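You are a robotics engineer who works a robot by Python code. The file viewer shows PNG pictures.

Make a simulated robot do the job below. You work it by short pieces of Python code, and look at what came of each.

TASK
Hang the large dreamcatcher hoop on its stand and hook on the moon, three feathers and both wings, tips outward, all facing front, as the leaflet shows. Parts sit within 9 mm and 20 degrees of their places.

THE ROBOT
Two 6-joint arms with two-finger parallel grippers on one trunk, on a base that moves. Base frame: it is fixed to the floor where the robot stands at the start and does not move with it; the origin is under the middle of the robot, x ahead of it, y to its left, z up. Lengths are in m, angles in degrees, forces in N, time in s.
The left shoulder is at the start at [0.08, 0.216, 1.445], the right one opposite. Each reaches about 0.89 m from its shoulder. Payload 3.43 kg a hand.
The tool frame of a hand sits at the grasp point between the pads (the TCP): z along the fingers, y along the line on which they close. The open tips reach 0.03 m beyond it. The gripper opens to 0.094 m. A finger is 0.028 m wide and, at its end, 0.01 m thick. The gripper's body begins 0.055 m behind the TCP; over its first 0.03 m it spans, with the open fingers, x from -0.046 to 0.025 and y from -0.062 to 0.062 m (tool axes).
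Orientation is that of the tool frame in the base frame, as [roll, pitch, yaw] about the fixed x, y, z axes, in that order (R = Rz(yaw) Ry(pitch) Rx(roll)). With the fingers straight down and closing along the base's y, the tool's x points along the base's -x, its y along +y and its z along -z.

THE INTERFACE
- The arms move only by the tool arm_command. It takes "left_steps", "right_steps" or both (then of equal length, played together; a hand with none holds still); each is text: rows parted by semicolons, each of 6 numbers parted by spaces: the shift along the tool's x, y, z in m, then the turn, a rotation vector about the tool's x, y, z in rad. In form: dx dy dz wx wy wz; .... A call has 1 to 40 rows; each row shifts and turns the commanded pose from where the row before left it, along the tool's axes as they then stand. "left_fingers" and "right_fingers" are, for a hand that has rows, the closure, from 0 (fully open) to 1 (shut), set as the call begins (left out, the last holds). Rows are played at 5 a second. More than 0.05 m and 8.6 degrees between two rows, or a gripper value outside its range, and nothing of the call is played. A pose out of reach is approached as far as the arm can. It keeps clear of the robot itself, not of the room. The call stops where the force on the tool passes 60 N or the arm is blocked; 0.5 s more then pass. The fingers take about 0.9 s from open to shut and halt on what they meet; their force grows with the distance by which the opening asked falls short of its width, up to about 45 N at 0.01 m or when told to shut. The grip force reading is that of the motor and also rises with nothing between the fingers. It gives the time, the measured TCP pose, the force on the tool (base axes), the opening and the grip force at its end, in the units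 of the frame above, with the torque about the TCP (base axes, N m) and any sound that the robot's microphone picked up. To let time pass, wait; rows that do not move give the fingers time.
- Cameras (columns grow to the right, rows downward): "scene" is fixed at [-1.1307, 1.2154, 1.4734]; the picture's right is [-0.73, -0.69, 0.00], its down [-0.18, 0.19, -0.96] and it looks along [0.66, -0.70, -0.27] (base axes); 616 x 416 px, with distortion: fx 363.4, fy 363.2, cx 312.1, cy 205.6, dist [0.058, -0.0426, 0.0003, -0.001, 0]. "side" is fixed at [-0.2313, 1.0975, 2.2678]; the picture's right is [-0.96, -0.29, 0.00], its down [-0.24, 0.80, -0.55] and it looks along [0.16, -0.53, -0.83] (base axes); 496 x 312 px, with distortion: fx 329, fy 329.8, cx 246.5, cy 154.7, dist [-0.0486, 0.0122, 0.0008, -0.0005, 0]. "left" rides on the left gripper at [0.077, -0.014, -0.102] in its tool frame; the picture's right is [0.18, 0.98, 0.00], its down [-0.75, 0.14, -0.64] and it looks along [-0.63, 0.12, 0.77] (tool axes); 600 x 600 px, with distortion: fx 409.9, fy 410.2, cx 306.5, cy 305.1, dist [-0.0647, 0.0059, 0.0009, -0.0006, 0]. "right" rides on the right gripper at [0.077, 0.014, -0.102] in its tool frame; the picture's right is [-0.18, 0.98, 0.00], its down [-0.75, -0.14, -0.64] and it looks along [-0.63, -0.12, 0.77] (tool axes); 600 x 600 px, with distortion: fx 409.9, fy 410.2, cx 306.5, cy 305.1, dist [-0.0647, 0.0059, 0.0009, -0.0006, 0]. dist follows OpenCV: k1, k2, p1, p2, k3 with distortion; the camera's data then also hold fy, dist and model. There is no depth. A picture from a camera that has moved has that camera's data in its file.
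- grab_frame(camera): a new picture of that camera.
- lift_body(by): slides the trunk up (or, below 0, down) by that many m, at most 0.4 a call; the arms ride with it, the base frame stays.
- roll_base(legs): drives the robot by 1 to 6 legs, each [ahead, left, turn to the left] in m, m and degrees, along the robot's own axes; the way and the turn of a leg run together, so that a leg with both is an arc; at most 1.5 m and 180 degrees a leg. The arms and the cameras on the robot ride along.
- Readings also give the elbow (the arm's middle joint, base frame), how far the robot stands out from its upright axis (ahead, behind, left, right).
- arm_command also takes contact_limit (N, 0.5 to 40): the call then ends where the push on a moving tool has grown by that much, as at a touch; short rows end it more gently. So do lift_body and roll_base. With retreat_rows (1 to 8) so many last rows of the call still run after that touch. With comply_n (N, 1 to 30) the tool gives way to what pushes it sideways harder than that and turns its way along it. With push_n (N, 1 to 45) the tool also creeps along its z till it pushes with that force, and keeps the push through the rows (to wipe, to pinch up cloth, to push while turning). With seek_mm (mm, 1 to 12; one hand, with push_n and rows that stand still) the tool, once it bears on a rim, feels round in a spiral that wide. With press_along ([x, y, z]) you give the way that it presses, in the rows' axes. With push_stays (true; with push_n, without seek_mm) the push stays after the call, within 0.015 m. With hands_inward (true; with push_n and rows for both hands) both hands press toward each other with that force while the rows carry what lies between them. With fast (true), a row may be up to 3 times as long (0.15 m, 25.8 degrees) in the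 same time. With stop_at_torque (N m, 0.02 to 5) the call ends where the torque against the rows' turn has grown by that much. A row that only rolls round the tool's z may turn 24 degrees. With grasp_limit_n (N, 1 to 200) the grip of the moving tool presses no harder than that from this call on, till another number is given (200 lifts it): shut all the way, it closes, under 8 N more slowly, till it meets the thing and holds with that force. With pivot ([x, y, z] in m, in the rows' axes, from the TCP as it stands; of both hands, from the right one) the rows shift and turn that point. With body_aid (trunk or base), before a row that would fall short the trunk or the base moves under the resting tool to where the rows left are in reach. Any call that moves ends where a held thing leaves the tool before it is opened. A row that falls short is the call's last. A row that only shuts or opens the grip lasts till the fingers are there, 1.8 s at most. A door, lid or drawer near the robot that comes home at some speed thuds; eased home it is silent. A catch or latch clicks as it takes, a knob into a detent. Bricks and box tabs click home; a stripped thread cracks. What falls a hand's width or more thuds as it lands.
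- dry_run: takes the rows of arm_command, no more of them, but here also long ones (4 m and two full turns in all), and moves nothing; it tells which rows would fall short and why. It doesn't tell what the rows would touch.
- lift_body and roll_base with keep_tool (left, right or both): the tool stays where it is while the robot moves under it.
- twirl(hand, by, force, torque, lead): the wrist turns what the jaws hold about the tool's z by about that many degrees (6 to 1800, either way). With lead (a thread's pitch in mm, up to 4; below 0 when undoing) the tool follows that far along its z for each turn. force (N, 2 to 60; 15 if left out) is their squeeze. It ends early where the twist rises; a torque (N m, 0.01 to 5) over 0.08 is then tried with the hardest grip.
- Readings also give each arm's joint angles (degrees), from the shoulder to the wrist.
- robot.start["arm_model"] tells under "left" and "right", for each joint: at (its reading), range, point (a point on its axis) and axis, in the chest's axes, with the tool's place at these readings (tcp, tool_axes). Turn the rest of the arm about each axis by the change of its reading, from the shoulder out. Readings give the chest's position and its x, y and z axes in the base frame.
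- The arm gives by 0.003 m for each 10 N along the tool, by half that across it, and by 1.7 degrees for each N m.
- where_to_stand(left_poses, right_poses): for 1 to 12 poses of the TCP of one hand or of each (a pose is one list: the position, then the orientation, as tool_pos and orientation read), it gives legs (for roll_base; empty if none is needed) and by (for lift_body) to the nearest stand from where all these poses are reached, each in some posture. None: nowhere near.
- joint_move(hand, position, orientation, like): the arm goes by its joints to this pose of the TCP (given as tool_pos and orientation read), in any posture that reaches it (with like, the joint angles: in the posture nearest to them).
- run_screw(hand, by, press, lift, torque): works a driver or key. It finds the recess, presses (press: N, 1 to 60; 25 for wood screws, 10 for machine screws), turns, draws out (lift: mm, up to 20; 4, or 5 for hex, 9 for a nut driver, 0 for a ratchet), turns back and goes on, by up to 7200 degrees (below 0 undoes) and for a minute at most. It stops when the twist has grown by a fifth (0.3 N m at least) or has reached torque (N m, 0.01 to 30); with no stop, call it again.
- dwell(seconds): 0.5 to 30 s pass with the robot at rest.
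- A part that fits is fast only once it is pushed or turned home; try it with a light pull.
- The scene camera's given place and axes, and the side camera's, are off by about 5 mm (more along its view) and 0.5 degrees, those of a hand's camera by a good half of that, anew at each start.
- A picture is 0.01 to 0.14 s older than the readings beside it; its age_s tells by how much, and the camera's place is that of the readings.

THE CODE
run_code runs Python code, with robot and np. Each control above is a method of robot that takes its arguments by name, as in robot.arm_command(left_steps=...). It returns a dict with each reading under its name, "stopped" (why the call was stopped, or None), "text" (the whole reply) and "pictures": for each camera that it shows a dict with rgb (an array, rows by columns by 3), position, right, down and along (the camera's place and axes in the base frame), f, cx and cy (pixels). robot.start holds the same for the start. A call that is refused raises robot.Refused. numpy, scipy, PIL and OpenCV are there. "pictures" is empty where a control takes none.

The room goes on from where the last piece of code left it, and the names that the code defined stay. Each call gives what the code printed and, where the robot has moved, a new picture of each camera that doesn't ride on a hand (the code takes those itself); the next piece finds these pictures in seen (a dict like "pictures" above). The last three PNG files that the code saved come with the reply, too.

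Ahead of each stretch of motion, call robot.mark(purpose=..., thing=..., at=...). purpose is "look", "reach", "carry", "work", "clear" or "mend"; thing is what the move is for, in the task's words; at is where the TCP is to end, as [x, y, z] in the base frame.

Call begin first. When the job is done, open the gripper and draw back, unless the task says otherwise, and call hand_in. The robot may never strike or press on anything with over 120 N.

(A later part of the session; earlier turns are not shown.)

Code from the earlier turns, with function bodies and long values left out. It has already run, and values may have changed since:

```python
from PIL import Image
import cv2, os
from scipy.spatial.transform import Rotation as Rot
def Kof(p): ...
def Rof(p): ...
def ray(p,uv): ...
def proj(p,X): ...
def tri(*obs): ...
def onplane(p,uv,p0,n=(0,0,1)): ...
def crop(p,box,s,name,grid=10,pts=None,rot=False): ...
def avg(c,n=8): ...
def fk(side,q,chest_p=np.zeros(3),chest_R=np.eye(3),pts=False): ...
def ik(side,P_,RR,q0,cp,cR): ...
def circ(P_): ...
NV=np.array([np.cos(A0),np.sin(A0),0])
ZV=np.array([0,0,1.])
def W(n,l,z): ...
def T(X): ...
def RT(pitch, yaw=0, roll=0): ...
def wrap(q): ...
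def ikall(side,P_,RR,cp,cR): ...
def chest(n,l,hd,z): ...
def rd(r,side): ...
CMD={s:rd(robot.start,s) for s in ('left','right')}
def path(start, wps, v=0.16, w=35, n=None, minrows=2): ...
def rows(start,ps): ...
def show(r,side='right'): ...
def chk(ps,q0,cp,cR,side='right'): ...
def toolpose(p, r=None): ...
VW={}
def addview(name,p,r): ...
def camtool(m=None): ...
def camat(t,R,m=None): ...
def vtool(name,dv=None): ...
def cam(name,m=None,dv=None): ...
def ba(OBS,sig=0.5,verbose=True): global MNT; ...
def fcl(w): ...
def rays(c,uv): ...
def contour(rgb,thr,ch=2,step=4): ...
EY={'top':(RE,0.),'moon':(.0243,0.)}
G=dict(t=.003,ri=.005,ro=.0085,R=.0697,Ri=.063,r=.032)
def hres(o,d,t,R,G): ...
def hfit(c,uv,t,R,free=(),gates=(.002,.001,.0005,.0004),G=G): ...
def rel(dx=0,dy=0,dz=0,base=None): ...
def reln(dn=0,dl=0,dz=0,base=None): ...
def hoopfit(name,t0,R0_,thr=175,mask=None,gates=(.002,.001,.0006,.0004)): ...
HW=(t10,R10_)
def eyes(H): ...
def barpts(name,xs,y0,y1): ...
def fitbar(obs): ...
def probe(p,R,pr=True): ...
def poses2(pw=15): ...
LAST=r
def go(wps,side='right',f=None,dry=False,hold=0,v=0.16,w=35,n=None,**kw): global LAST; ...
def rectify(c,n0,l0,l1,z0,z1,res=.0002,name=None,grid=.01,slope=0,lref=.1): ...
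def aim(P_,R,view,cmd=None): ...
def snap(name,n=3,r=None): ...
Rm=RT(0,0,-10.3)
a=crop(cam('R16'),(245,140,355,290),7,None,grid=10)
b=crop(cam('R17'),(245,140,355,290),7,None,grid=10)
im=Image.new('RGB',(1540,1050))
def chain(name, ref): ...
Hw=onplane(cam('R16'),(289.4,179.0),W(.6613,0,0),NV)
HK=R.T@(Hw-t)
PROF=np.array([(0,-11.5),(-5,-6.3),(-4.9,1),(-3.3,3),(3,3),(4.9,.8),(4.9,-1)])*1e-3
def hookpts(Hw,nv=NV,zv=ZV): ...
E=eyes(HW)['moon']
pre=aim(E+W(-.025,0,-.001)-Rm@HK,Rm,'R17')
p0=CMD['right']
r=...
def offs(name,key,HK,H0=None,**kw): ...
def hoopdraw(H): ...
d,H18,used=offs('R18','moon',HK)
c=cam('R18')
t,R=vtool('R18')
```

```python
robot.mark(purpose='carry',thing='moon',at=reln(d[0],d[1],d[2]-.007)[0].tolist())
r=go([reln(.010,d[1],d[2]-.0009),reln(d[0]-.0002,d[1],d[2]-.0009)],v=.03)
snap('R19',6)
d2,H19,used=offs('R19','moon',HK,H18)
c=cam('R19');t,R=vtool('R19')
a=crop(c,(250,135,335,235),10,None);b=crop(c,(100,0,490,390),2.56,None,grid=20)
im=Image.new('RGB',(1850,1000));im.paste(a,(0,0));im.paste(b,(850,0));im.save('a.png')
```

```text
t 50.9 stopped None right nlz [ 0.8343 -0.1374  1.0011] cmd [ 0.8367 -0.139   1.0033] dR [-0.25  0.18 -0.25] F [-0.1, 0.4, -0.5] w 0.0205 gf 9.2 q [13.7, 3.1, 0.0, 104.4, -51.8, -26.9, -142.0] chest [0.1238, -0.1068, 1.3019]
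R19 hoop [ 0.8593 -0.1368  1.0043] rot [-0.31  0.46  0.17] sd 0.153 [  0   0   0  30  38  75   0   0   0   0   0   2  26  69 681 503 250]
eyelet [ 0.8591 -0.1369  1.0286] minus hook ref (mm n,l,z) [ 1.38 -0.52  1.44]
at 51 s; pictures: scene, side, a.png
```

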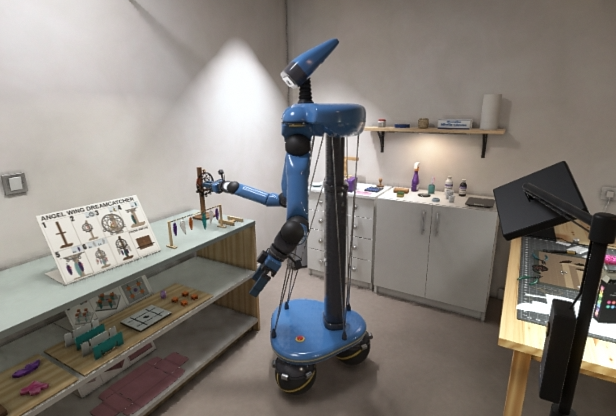

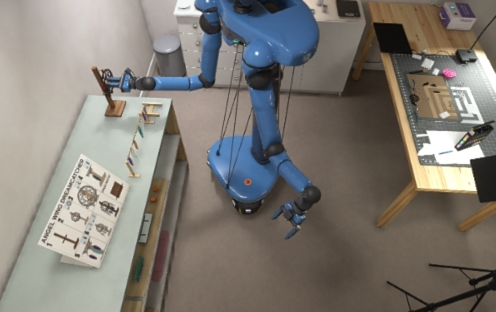

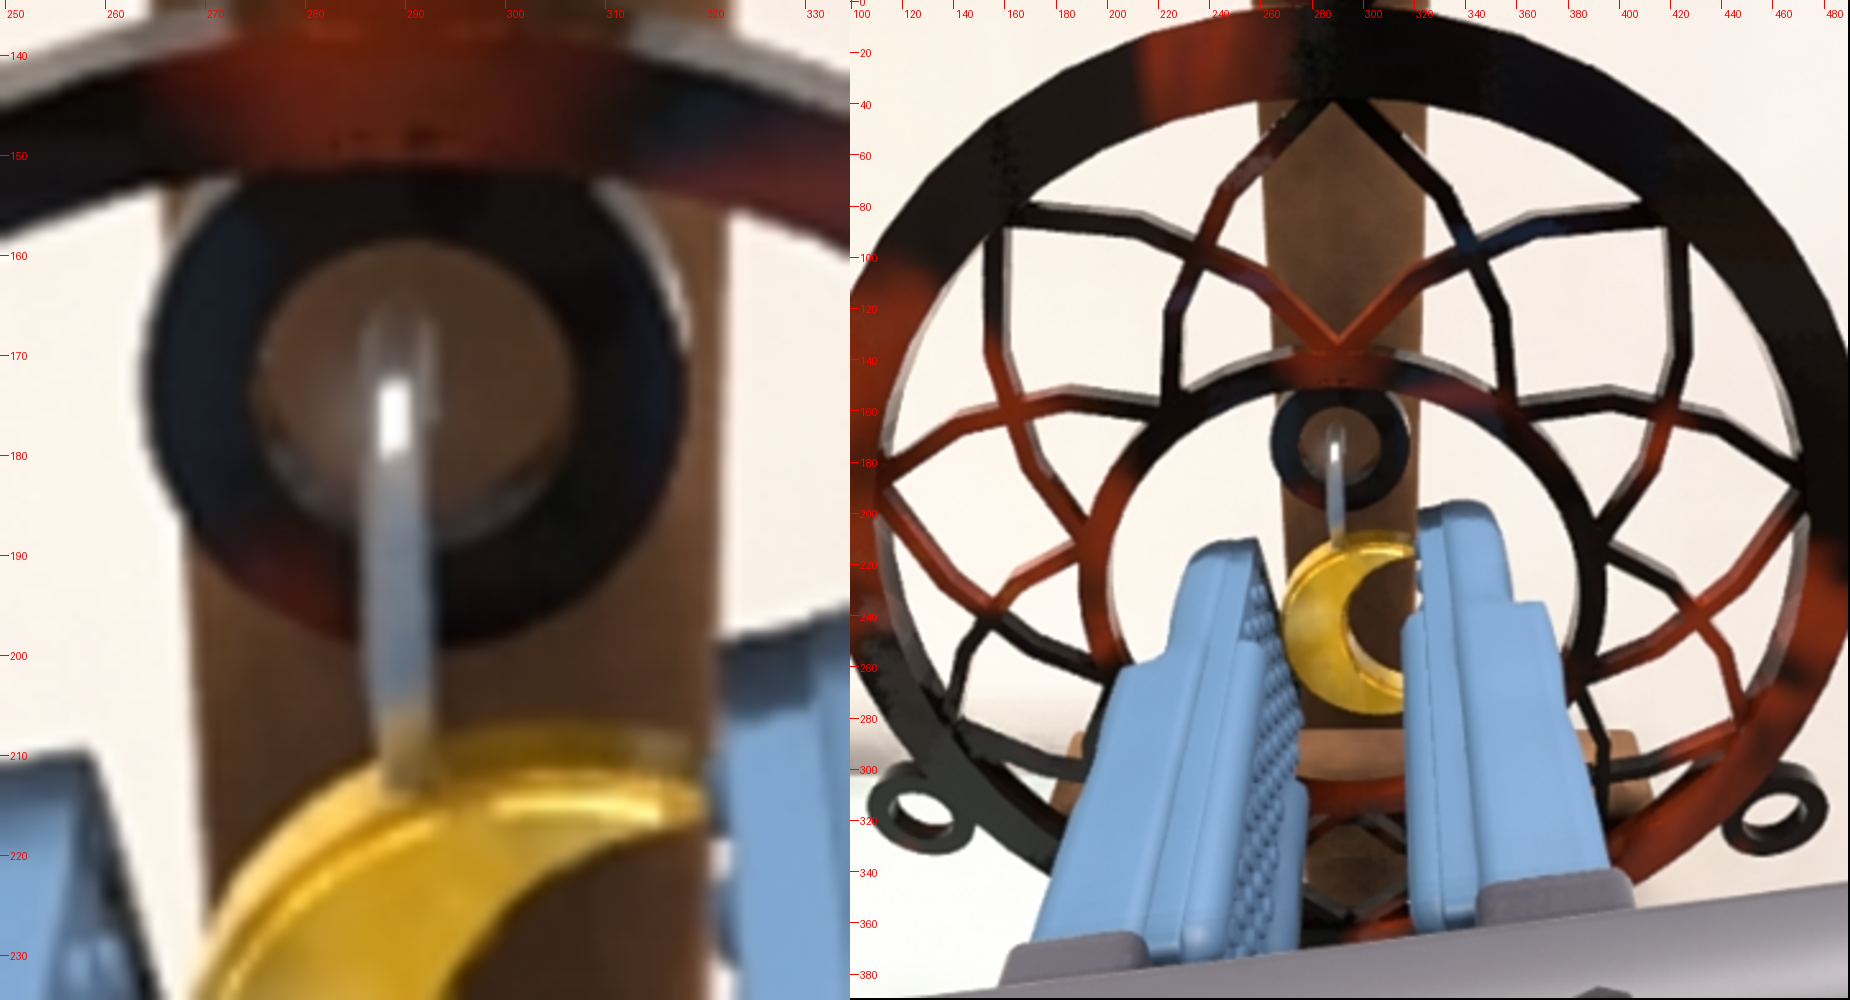

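```python
r=go([reln(.0012,-.0004,-.0008),reln(.0012,-.0004,-.0053)],v=.015)
snap('R20',6)
d3,H20,used=offs('R20','moon',HK,H19)
def look(name,box=(250,125,335,235),s=9):
    c=cam(name);a=crop(c,box,s,None);b=crop(c,(60,0,540,390),a.size[1]/390,None,grid=20)
    im=Image.new('RGB',(a.size[0]+b.size[0],a.size[1]));im.paste(a,(0,0));im.paste(b,(a.size[0],0));im.save('a.png')
look('R20')
```

```text
t 51.9 stopped None right nlz [ 0.835  -0.1389  0.9987] cmd [ 0.8379 -0.1394  0.998 ] dR [-0.38  0.47 -0.14] F [-2.1, -0.5, 3.2] w 0.0205 gf 9.6 q [13.7, 3.2, 0.0, 103.5, -53.6, -26.3, -140.1] chest [0.1233, -0.1078, 1.3016]
R20 hoop [ 0.859  -0.1371  1.0046] rot [-0.37  0.37  0.45] sd 0.149 [  0   0   5  35  46  75   0   0   0   0   2   3  31  69 616 524 268]
eyelet [ 0.8588 -0.1373  1.0289] minus hook ref (mm n,l,z) [ 1.24 -0.26  4.51]
at 52 s; pictures: scene, side, a.png
```

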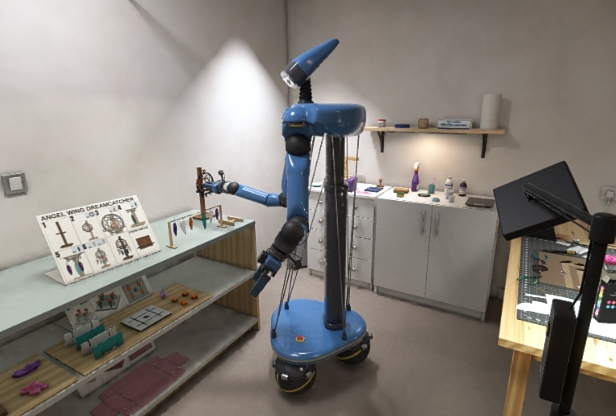

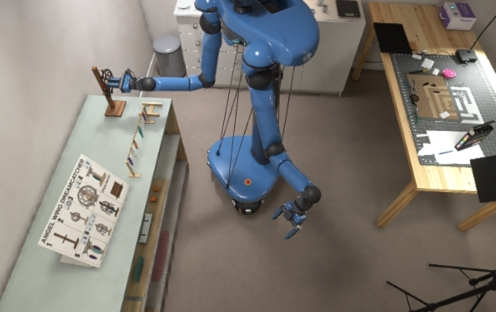

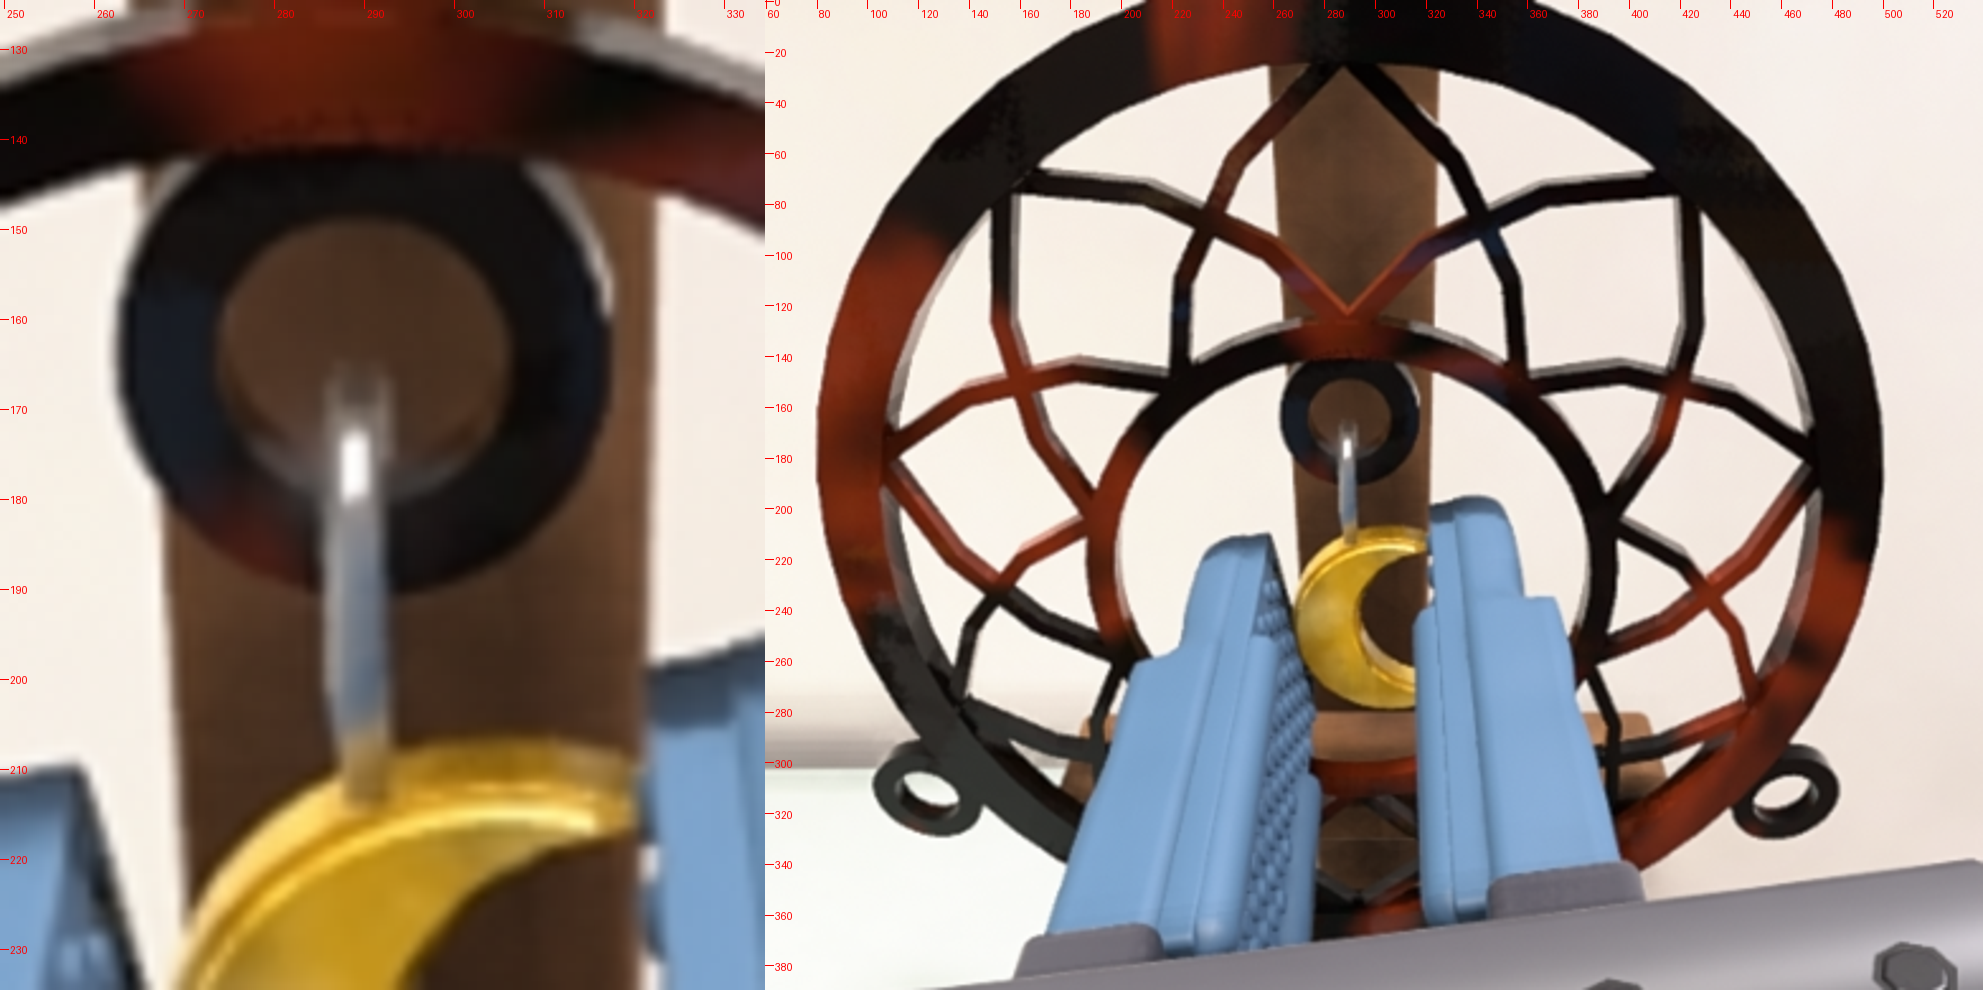

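```python
print(LAST['text'])
Fs=[];Ms=[]
for i in range(40):
    q=robot.grab_frame(camera='side')
    if 'right_wrist_force' not in q: print(q.keys());break
    Fs.append(q['right_wrist_force']);Ms.append(q['right_moment'])
if Fs: print(T(np.mean(Fs,0)),np.std(Fs,0),T(np.mean(Ms,0)),np.std(Ms,0))
snap('R20',12)
c=cam('R20');im=c['rgb'].astype(float);im=(255*(im/255)**.6).astype(np.uint8)
t,R=vtool('R20')
a=crop(im,(265,140,315,200),16,None);b=crop(im,(265,140,315,200),16,None,pts=np.vstack([proj(c,hoopdraw(H20)),proj(c,hookpts(t+R@HK))]))
o=Image.new('RGB',(1600,960));o.paste(a,(0,0));o.paste(b,(800,0));o.save('a.png')
crop(im,(170,180,420,380),6,'b.png')
```

```text
time: 51.9
left_tool_pos: [-0.2355, 0.5376, 0.9047]
left_orientation: [179.9, 35.1, -132.0]
left_wrist_force: [-0.5, -0.3, -0.1]
left_moment: [-0.02, 0.01, -0.01]
left_gripper_width: 0.0939
left_gripper_force: 0.0
left_joint angles: [84.9, 23.4, 0.0, 89.6, 36.5, -105.9, -72.5]
left_elbow: [-0.1045, 0.2239, 0.9831]
right_tool_pos: [0.8438, 0.0672, 0.9987]
right_orientation: [88.2, -79.5, 105.4]
right_wrist_force: [-2.1, -0.5, 3.2]
right_moment: [0.06, -0.06, -0.02]
right_gripper_width: 0.0205
right_gripper_force: 9.6
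right_joint angles: [13.7, 3.2, 0.0, 103.5, -53.6, -26.3, -140.1]
right_elbow: [0.3836, -0.1595, 0.9464]
right joints allow a turn about the tool's z of: [310.0, -30.0]
trunk travel left (down, up): [-0.633, 0.207]
robot x, y, heading: [0.124, -0.11, 48.5]
stands out: [0.647, 0.383, 0.76, 0.456]
chest position: [0.1233, -0.1078, 1.3016]
chest axes: [[0.6668, 0.7452, 0.0004], [-0.7452, 0.6668, -0.0003], [-0.0005, -0.0001, 1.0]]
dict_keys(['stopped', 'text', 'taken', 'pictures'])
at 52 s; pictures: a.png, b.png
```

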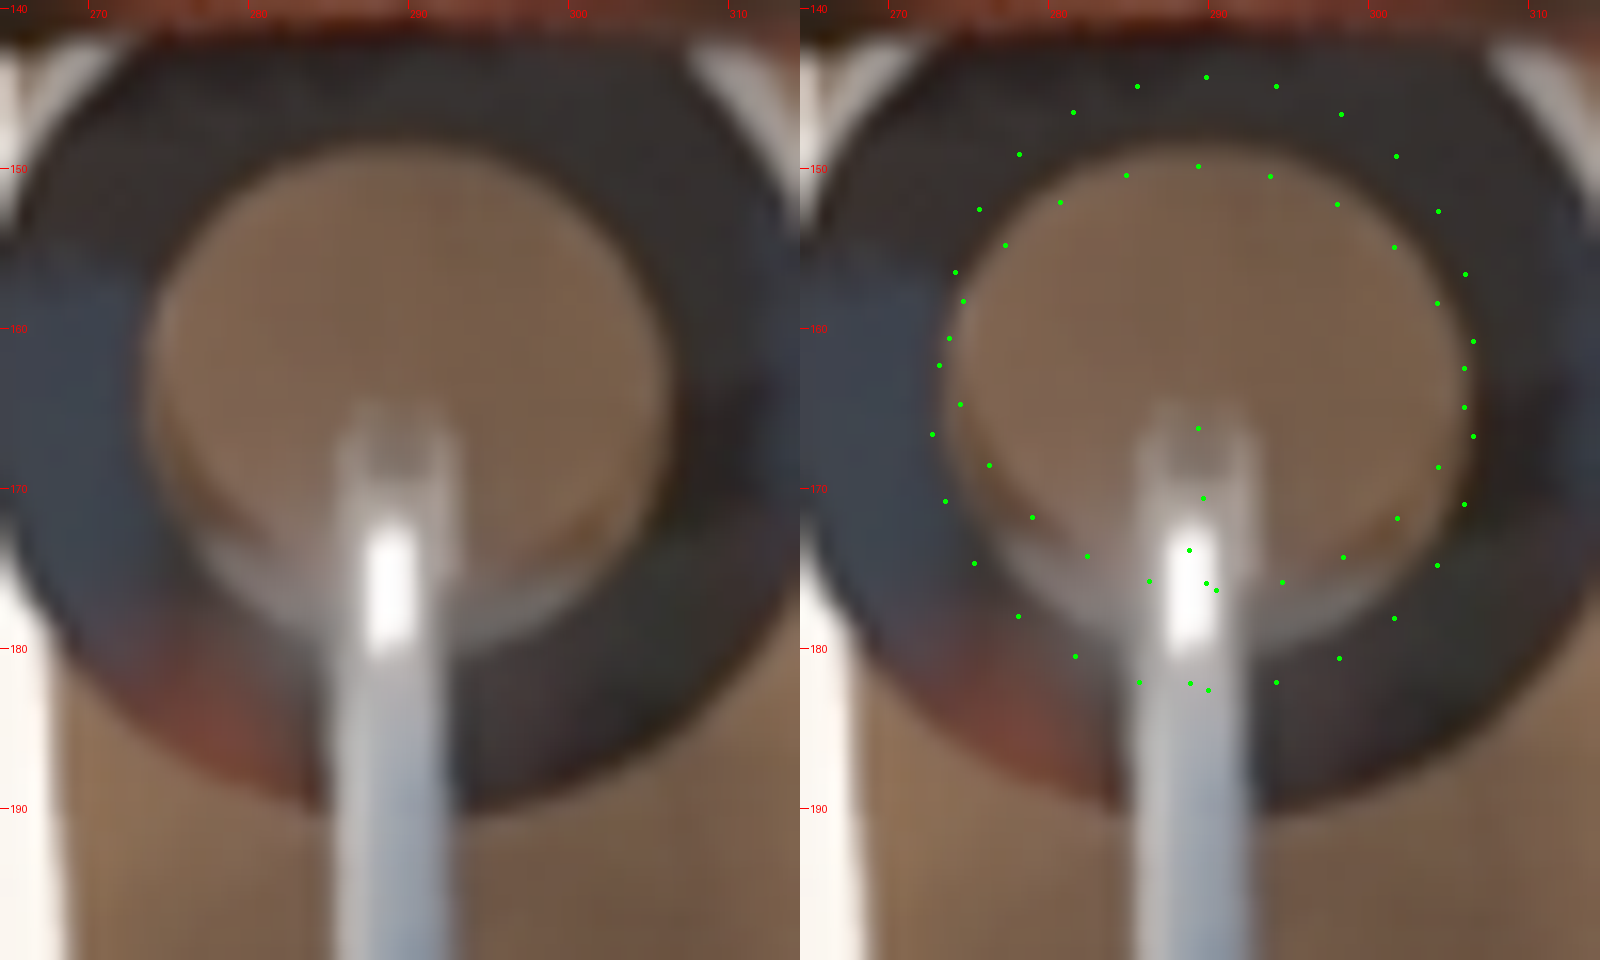

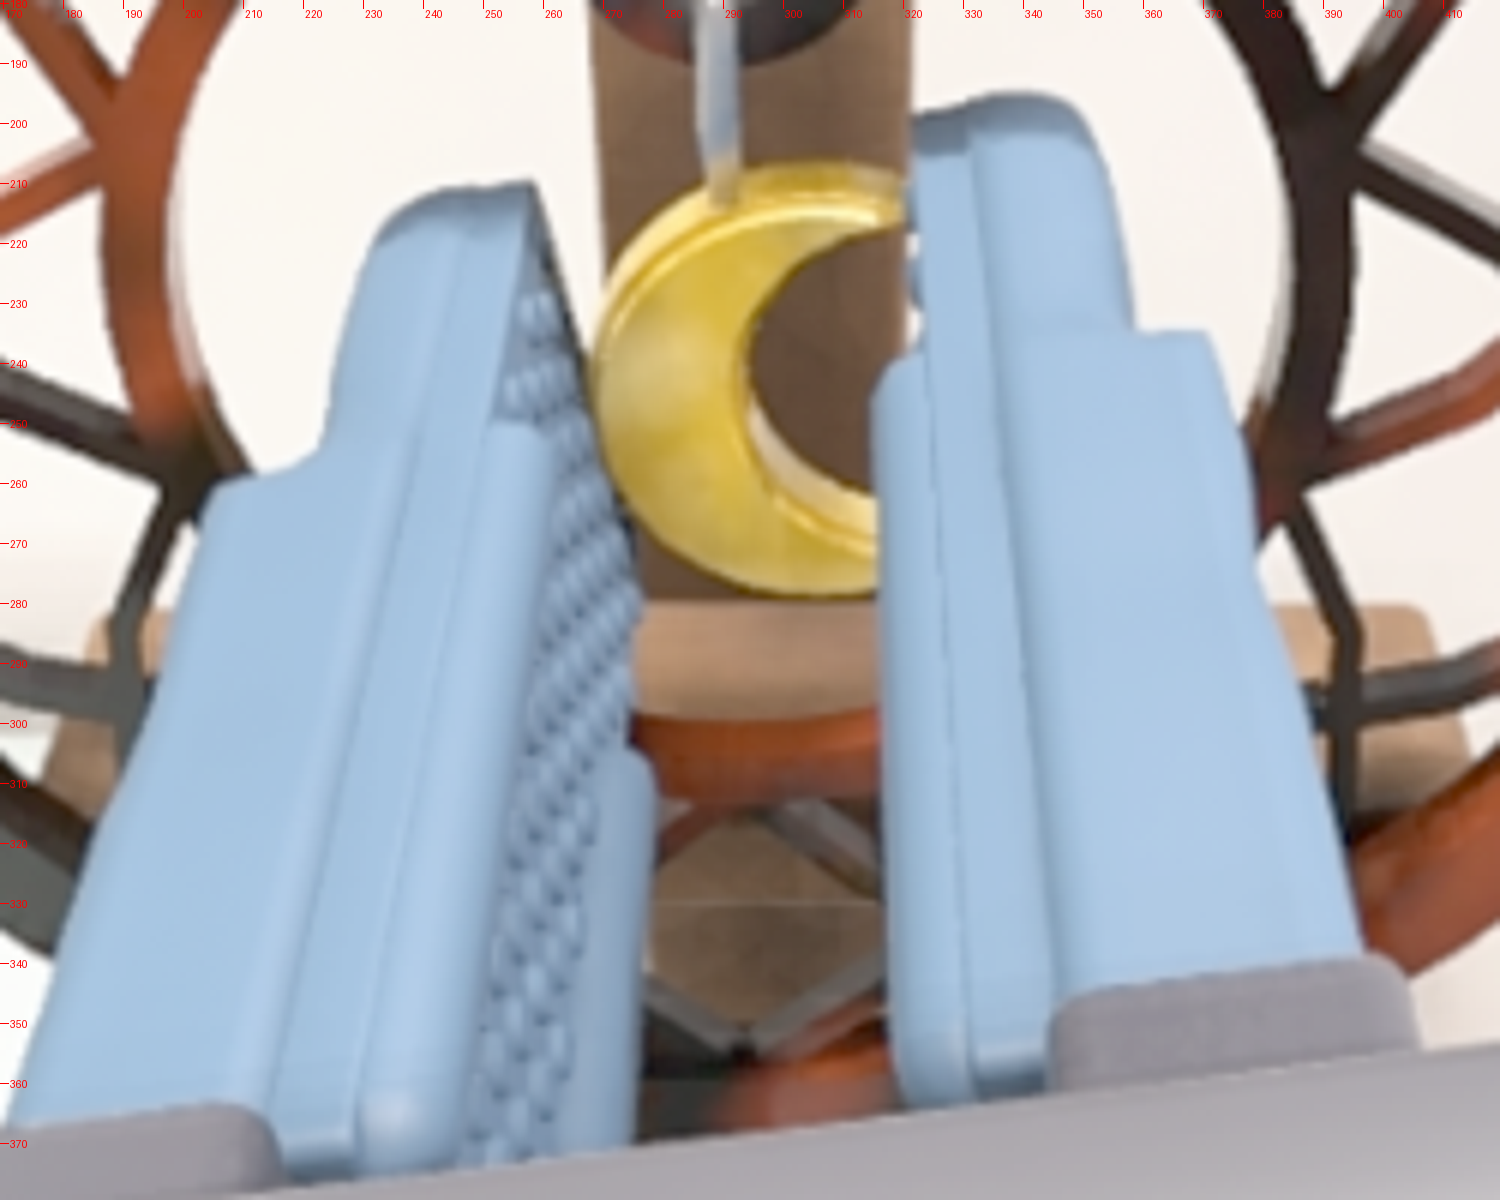

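```python
Fs=[];Ms=[]
for i in range(3):
    q=robot.dwell(seconds=0.6);Fs.append(q['right_wrist_force']);Ms.append(q['right_moment'])
    print([l for l in q['text'].split('\n') if 'right_wrist' in l or 'mean' in l or 'right_moment' in l or 'right_tool' in l])
print(T(np.mean(Fs,0)),T(np.mean(Ms,0)))
```

```text
['left_mean force: [0.2, -0.18, -0.09]', 'right_tool_pos: [0.8438, 0.0671, 0.9987]', 'right_wrist_force: [-2.1, -1.2, 2.2]', 'right_mean force: [-2.35, -1.17, 2.8]', 'right_moment: [0.06, -0.08, -0.01]']
['left_mean force: [-0.01, -0.02, -0.12]', 'right_tool_pos: [0.8437, 0.0671, 0.9986]', 'right_wrist_force: [-1.9, -1.7, 2.6]', 'right_mean force: [-1.98, -1.47, 2.73]', 'right_moment: [0.03, -0.14, -0.02]']
['left_mean force: [-0.21, 0.28, 0.12]', 'right_tool_pos: [0.8437, 0.0671, 0.9986]', 'right_wrist_force: [-1.7, -1.7, 2.9]', 'right_mean force: [-1.97, -1.76, 2.03]', 'right_moment: [0.06, -0.09, -0.02]']
[-2.2145 -1.0281  2.5667] [ 0.0235 -0.1124 -0.0167]
at 54 s; pictures: scene, side
```

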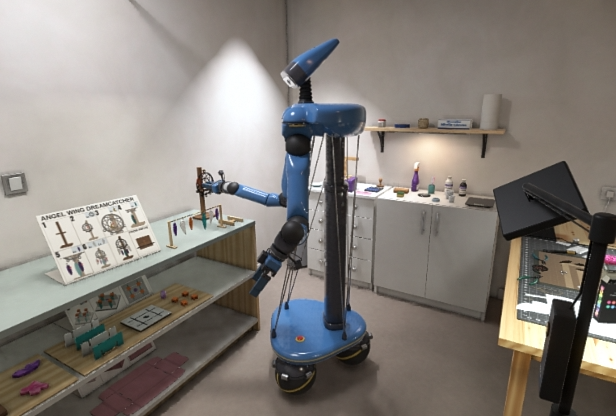

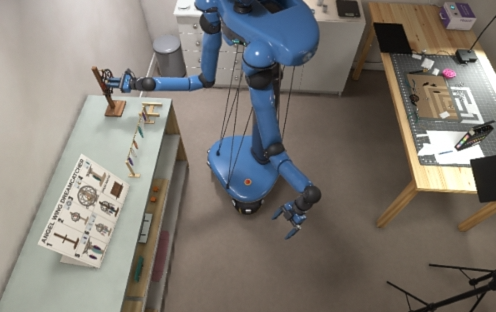

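```python
robot.mark(purpose='mend',thing='moon',at=reln(.0012,0,0)[0].tolist())
r=go([reln(0,0,.0042),reln(.0012,0,.0042)],v=.012,hold=2)
print([l for l in r['text'].split('\n') if 'right_mean' in l or 'right_moment' in l])
snap('R21',8)
d3,H21,used=offs('R21','moon',HK,H19)
look('R21')
```

```text
t 55.2 stopped None right nlz [ 0.8358 -0.1392  1.0019] cmd [ 0.8391 -0.1394  1.0022] dR [-0.35  0.21 -0.25] F [-3.5, -1.0, -1.2] w 0.0205 gf 9.2 q [13.8, 3.3, 0.0, 103.9, -52.1, -26.7, -141.7] chest [0.1234, -0.1076, 1.3016]
['right_mean force: [-3.69, -1.62, -1.06]', 'right_moment: [0.04, -0.08, 0.03]']
R21 hoop [ 0.859  -0.1367  1.0054] rot [-0.29  0.31  0.52] sd 0.15 [  0   0   0  35  42  77   0   0   0   0   0   2  27  69 668 514 253]
eyelet [ 0.8589 -0.137   1.0296] minus hook ref (mm n,l,z) [ 0.34 -0.09  2.37]
at 55 s; pictures: scene, side, a.png
```

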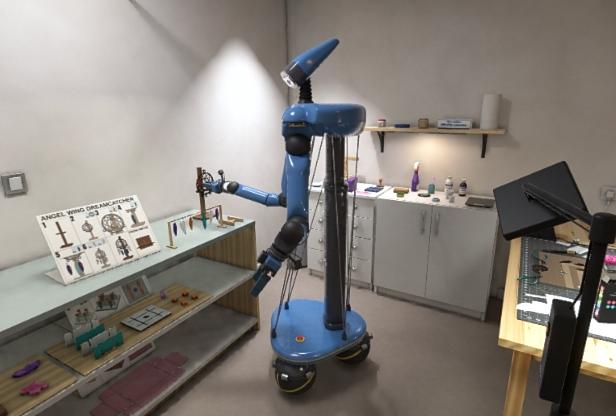

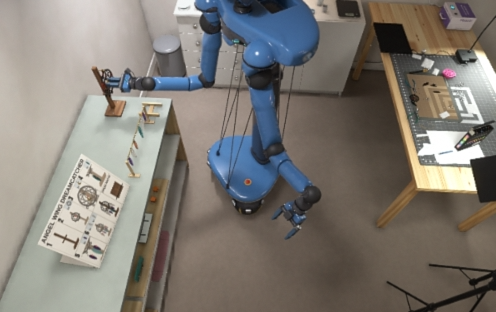

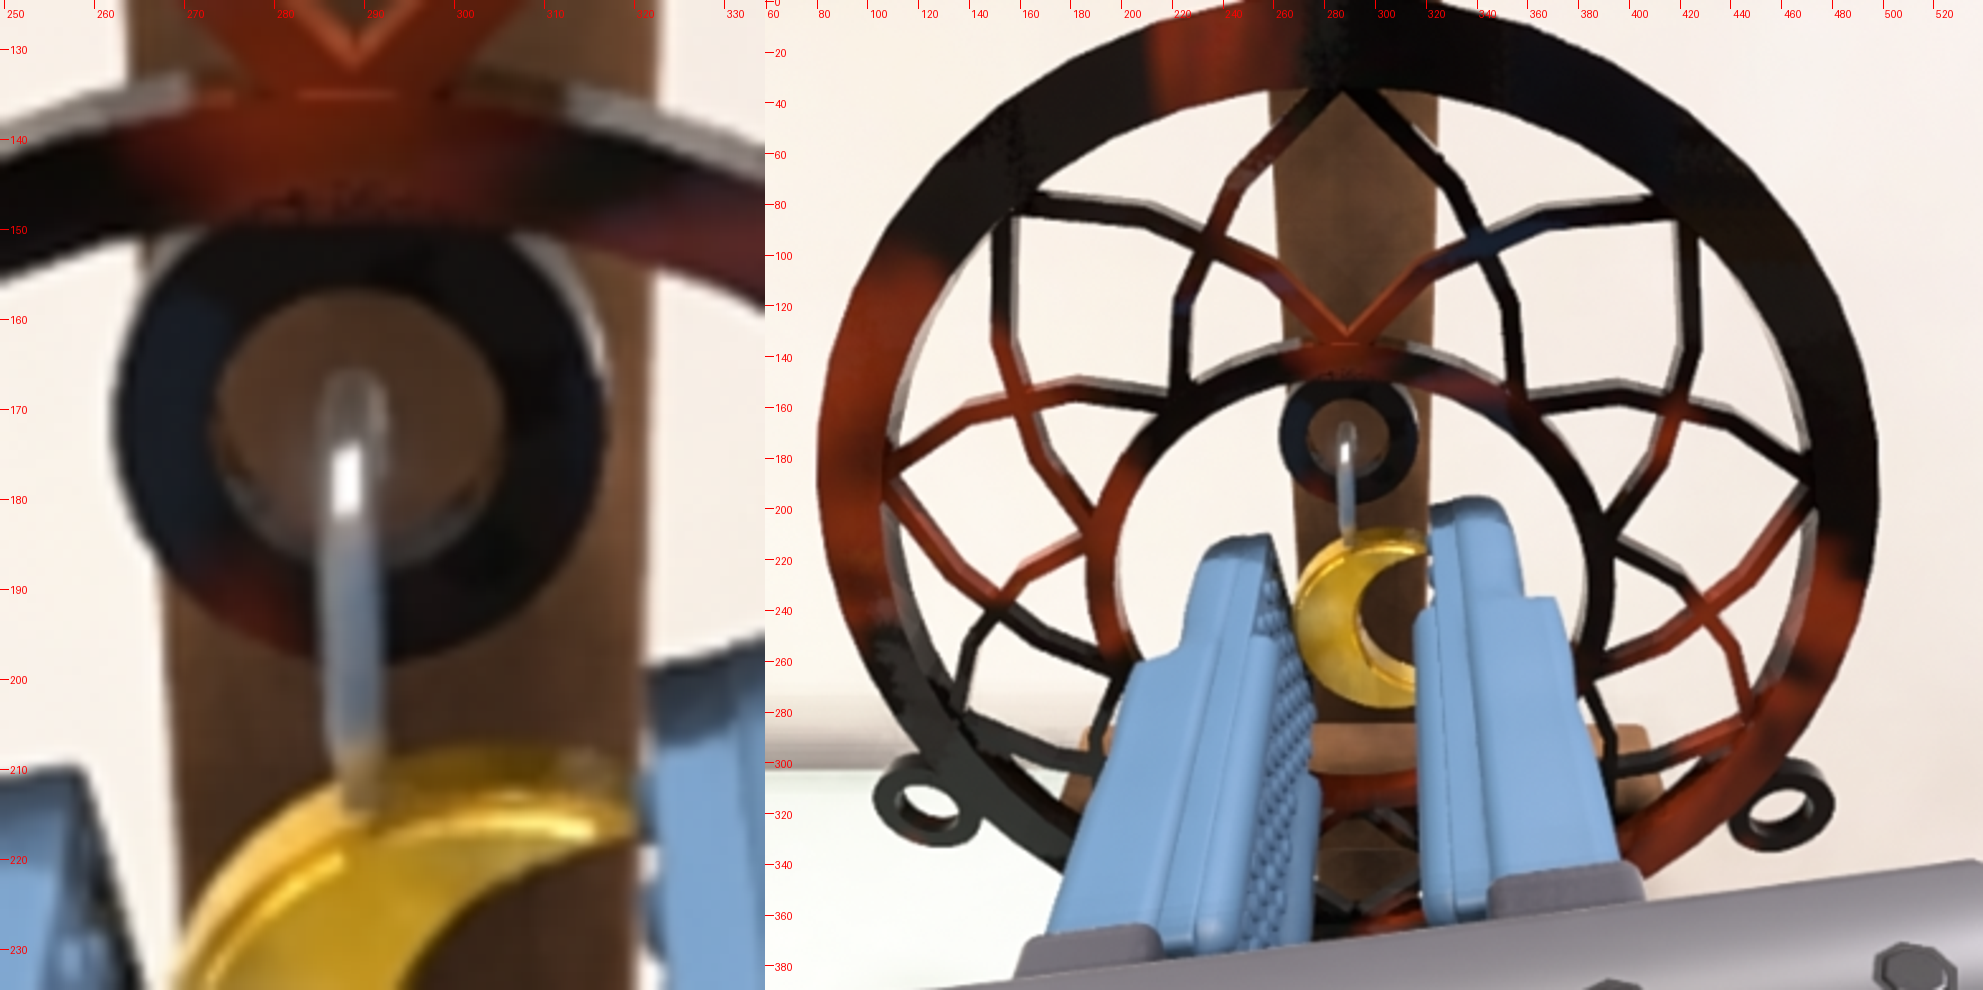

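```python
robot.mark(purpose='mend',thing='moon',at=reln(-.003,0,-.004)[0].tolist())
r=go([reln(-.0031,.0002,-.001)],v=.012,hold=2)
print([l for l in r['text'].split('\n') if 'right_mean' in l or 'right_moment' in l])
snap('R22',4);d3,H22,used=offs('R22','moon',HK,H19)
r=go([reln(0,0,-.0035)],v=.006,contact_limit=1.5,hold=2)
print([l for l in r['text'].split('\n') if 'right_mean' in l or 'right_moment' in l])
snap('R23',8);d3,H23,used=offs('R23','moon',HK,H19)
look('R23')
```

```text
t 56.5 stopped None right nlz [ 0.8345 -0.1398  1.0003] cmd [ 0.836  -0.1392  1.0012] dR [-0.35  0.16 -0.25] F [0.1, 0.8, 0.2] w 0.0205 gf 9.5 q [13.8, 3.0, 0.0, 104.2, -52.1, -26.8, -141.7] chest [0.1237, -0.1063, 1.3011]
['right_mean force: [0.15, 0.26, 0.26]', 'right_moment: [0.01, 0.0, -0.01]']
R22 hoop [ 0.8593 -0.1374  1.0047] rot [-0.38  0.3   0.32] sd 0.147 [  0   0   4  34  46  77   0   0   0   0   2   2  31  68 646 507 260]
eyelet [ 0.8592 -0.1376  1.029 ] minus hook ref (mm n,l,z) [1.56 0.12 3.16]
t 58.2 stopped stopped in row 6 (right hand): the force on the tool changed by as much as was asked; the commanded pose now lies on the row's line, as far along as the tool got right nlz [ 0.8355 -0.1395  0.9967] cmd [ 0.836  -0.1392  0.9977] dR [-0.25  0.21 -0.25] F [0.9, -1.2, 0.8] w 0.0205 gf 9.7 q [13.7, 3.0, 0.0, 103.7, -53.1, -26.5, -140.6] chest [0.1236, -0.1063, 1.3011]
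   ! stopped in row 6 (right hand): the force on the tool changed by as much as was asked; the commanded pose now lies on the row's line, as far along as the tool got
CMD reset
['right_moment: [0.0, -0.04, 0.02]']
R23 hoop [ 0.8592 -0.1375  1.0043] rot [-0.33  0.23  0.58] sd 0.149 [  0   0   2  35  43  75   0   0   0   0   2   2  30  70 605 523 268]
eyelet [ 0.8591 -0.1377  1.0286] minus hook ref (mm n,l,z) [ 1.47 -0.32  5.41]
at 58 s; pictures: scene, side, a.png
```

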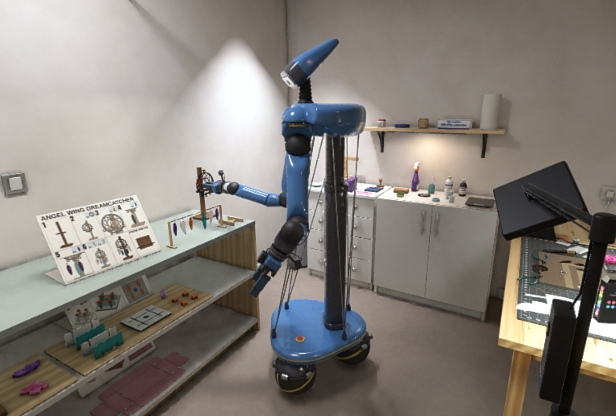

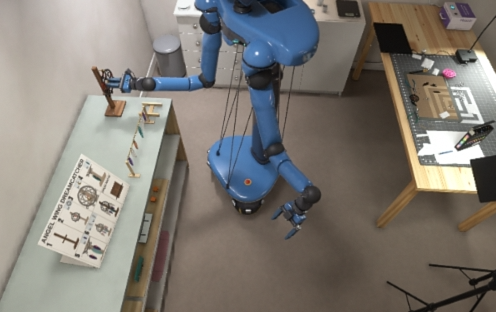

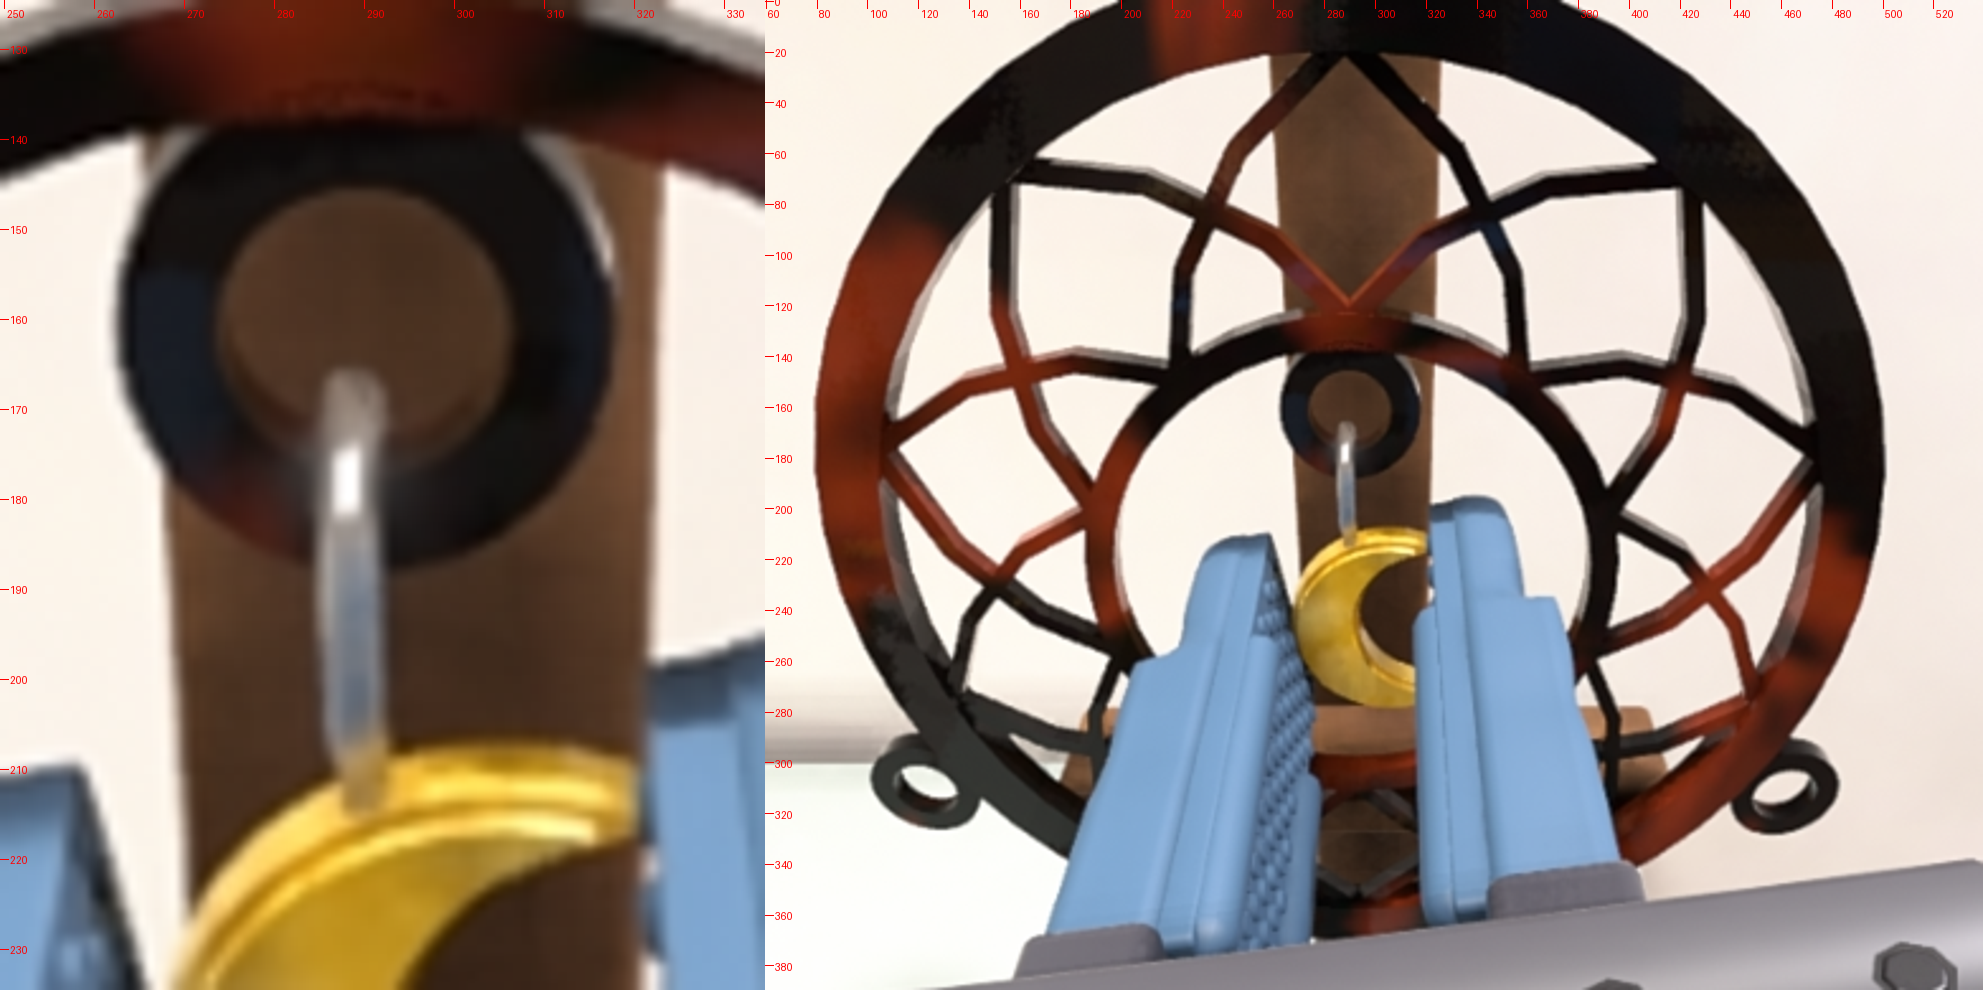

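```python
snap('R23',14)
o=Image.new('RGB',(1800,900))
for i,v in enumerate(('R19','R22','R23')):
    im=VW[v]['rgb'].astype(float);im=np.clip(255*(im/200)**.7,0,255).astype(np.uint8)
    o.paste(crop(im,(275,155,305,200),20,None,grid=5),(600*i,0))
o.save('a.png')
```

```text
at 58 s; pictures: a.png
```

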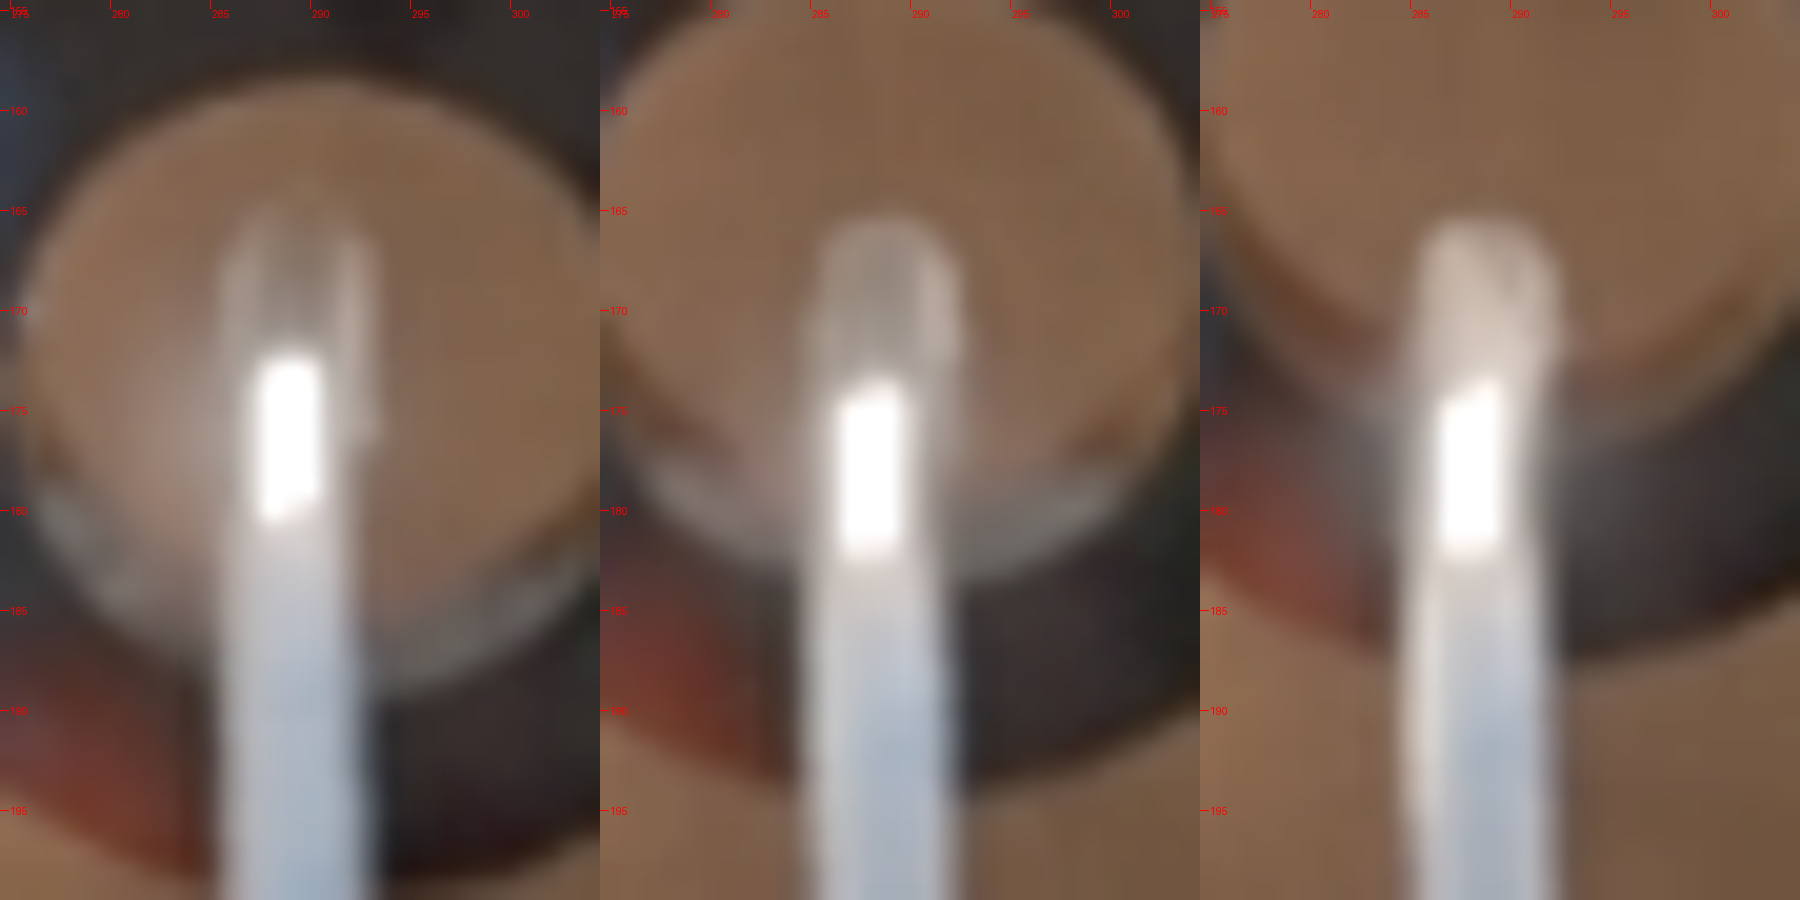

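```python
robot.mark(purpose='clear',thing='moon',at=reln(-.05)[0].tolist())
r=go([reln(0,0,.0004)],f=fcl(.0255),n=1)
snap('R24',4)
look('R24',box=(250,125,350,295),s=6);os.replace('a.png','b.png')
r=go([reln(-.02),reln(-.05)],v=.05)
snap('R25',6)
look('R25',box=(250,95,340,245),s=6.5)
```

```text
t 58.9 stopped None right nlz [ 0.8355 -0.1393  0.9963] cmd [ 0.8355 -0.1395  0.9971] dR [-0.2  -0.04 -0.  ] F [0.8, -0.6, 0.2] w 0.0257 gf 0.0 q [13.6, 3.0, 0.0, 103.7, -53.1, -26.5, -140.5] chest [0.1237, -0.1063, 1.3011]
t 60.6 stopped None right nlz [ 0.7842 -0.1394  0.9977] cmd [ 0.7855 -0.1395  0.9971] dR [-0.19 -0.06 -0.  ] F [0.2, -0.4, 1.0] w 0.0257 gf 0.0 q [10.7, -4.2, 0.0, 111.8, -55.8, -29.4, -138.6] chest [0.1235, -0.1063, 1.3011]
at 61 s; pictures: scene, side, b.png, a.png
```

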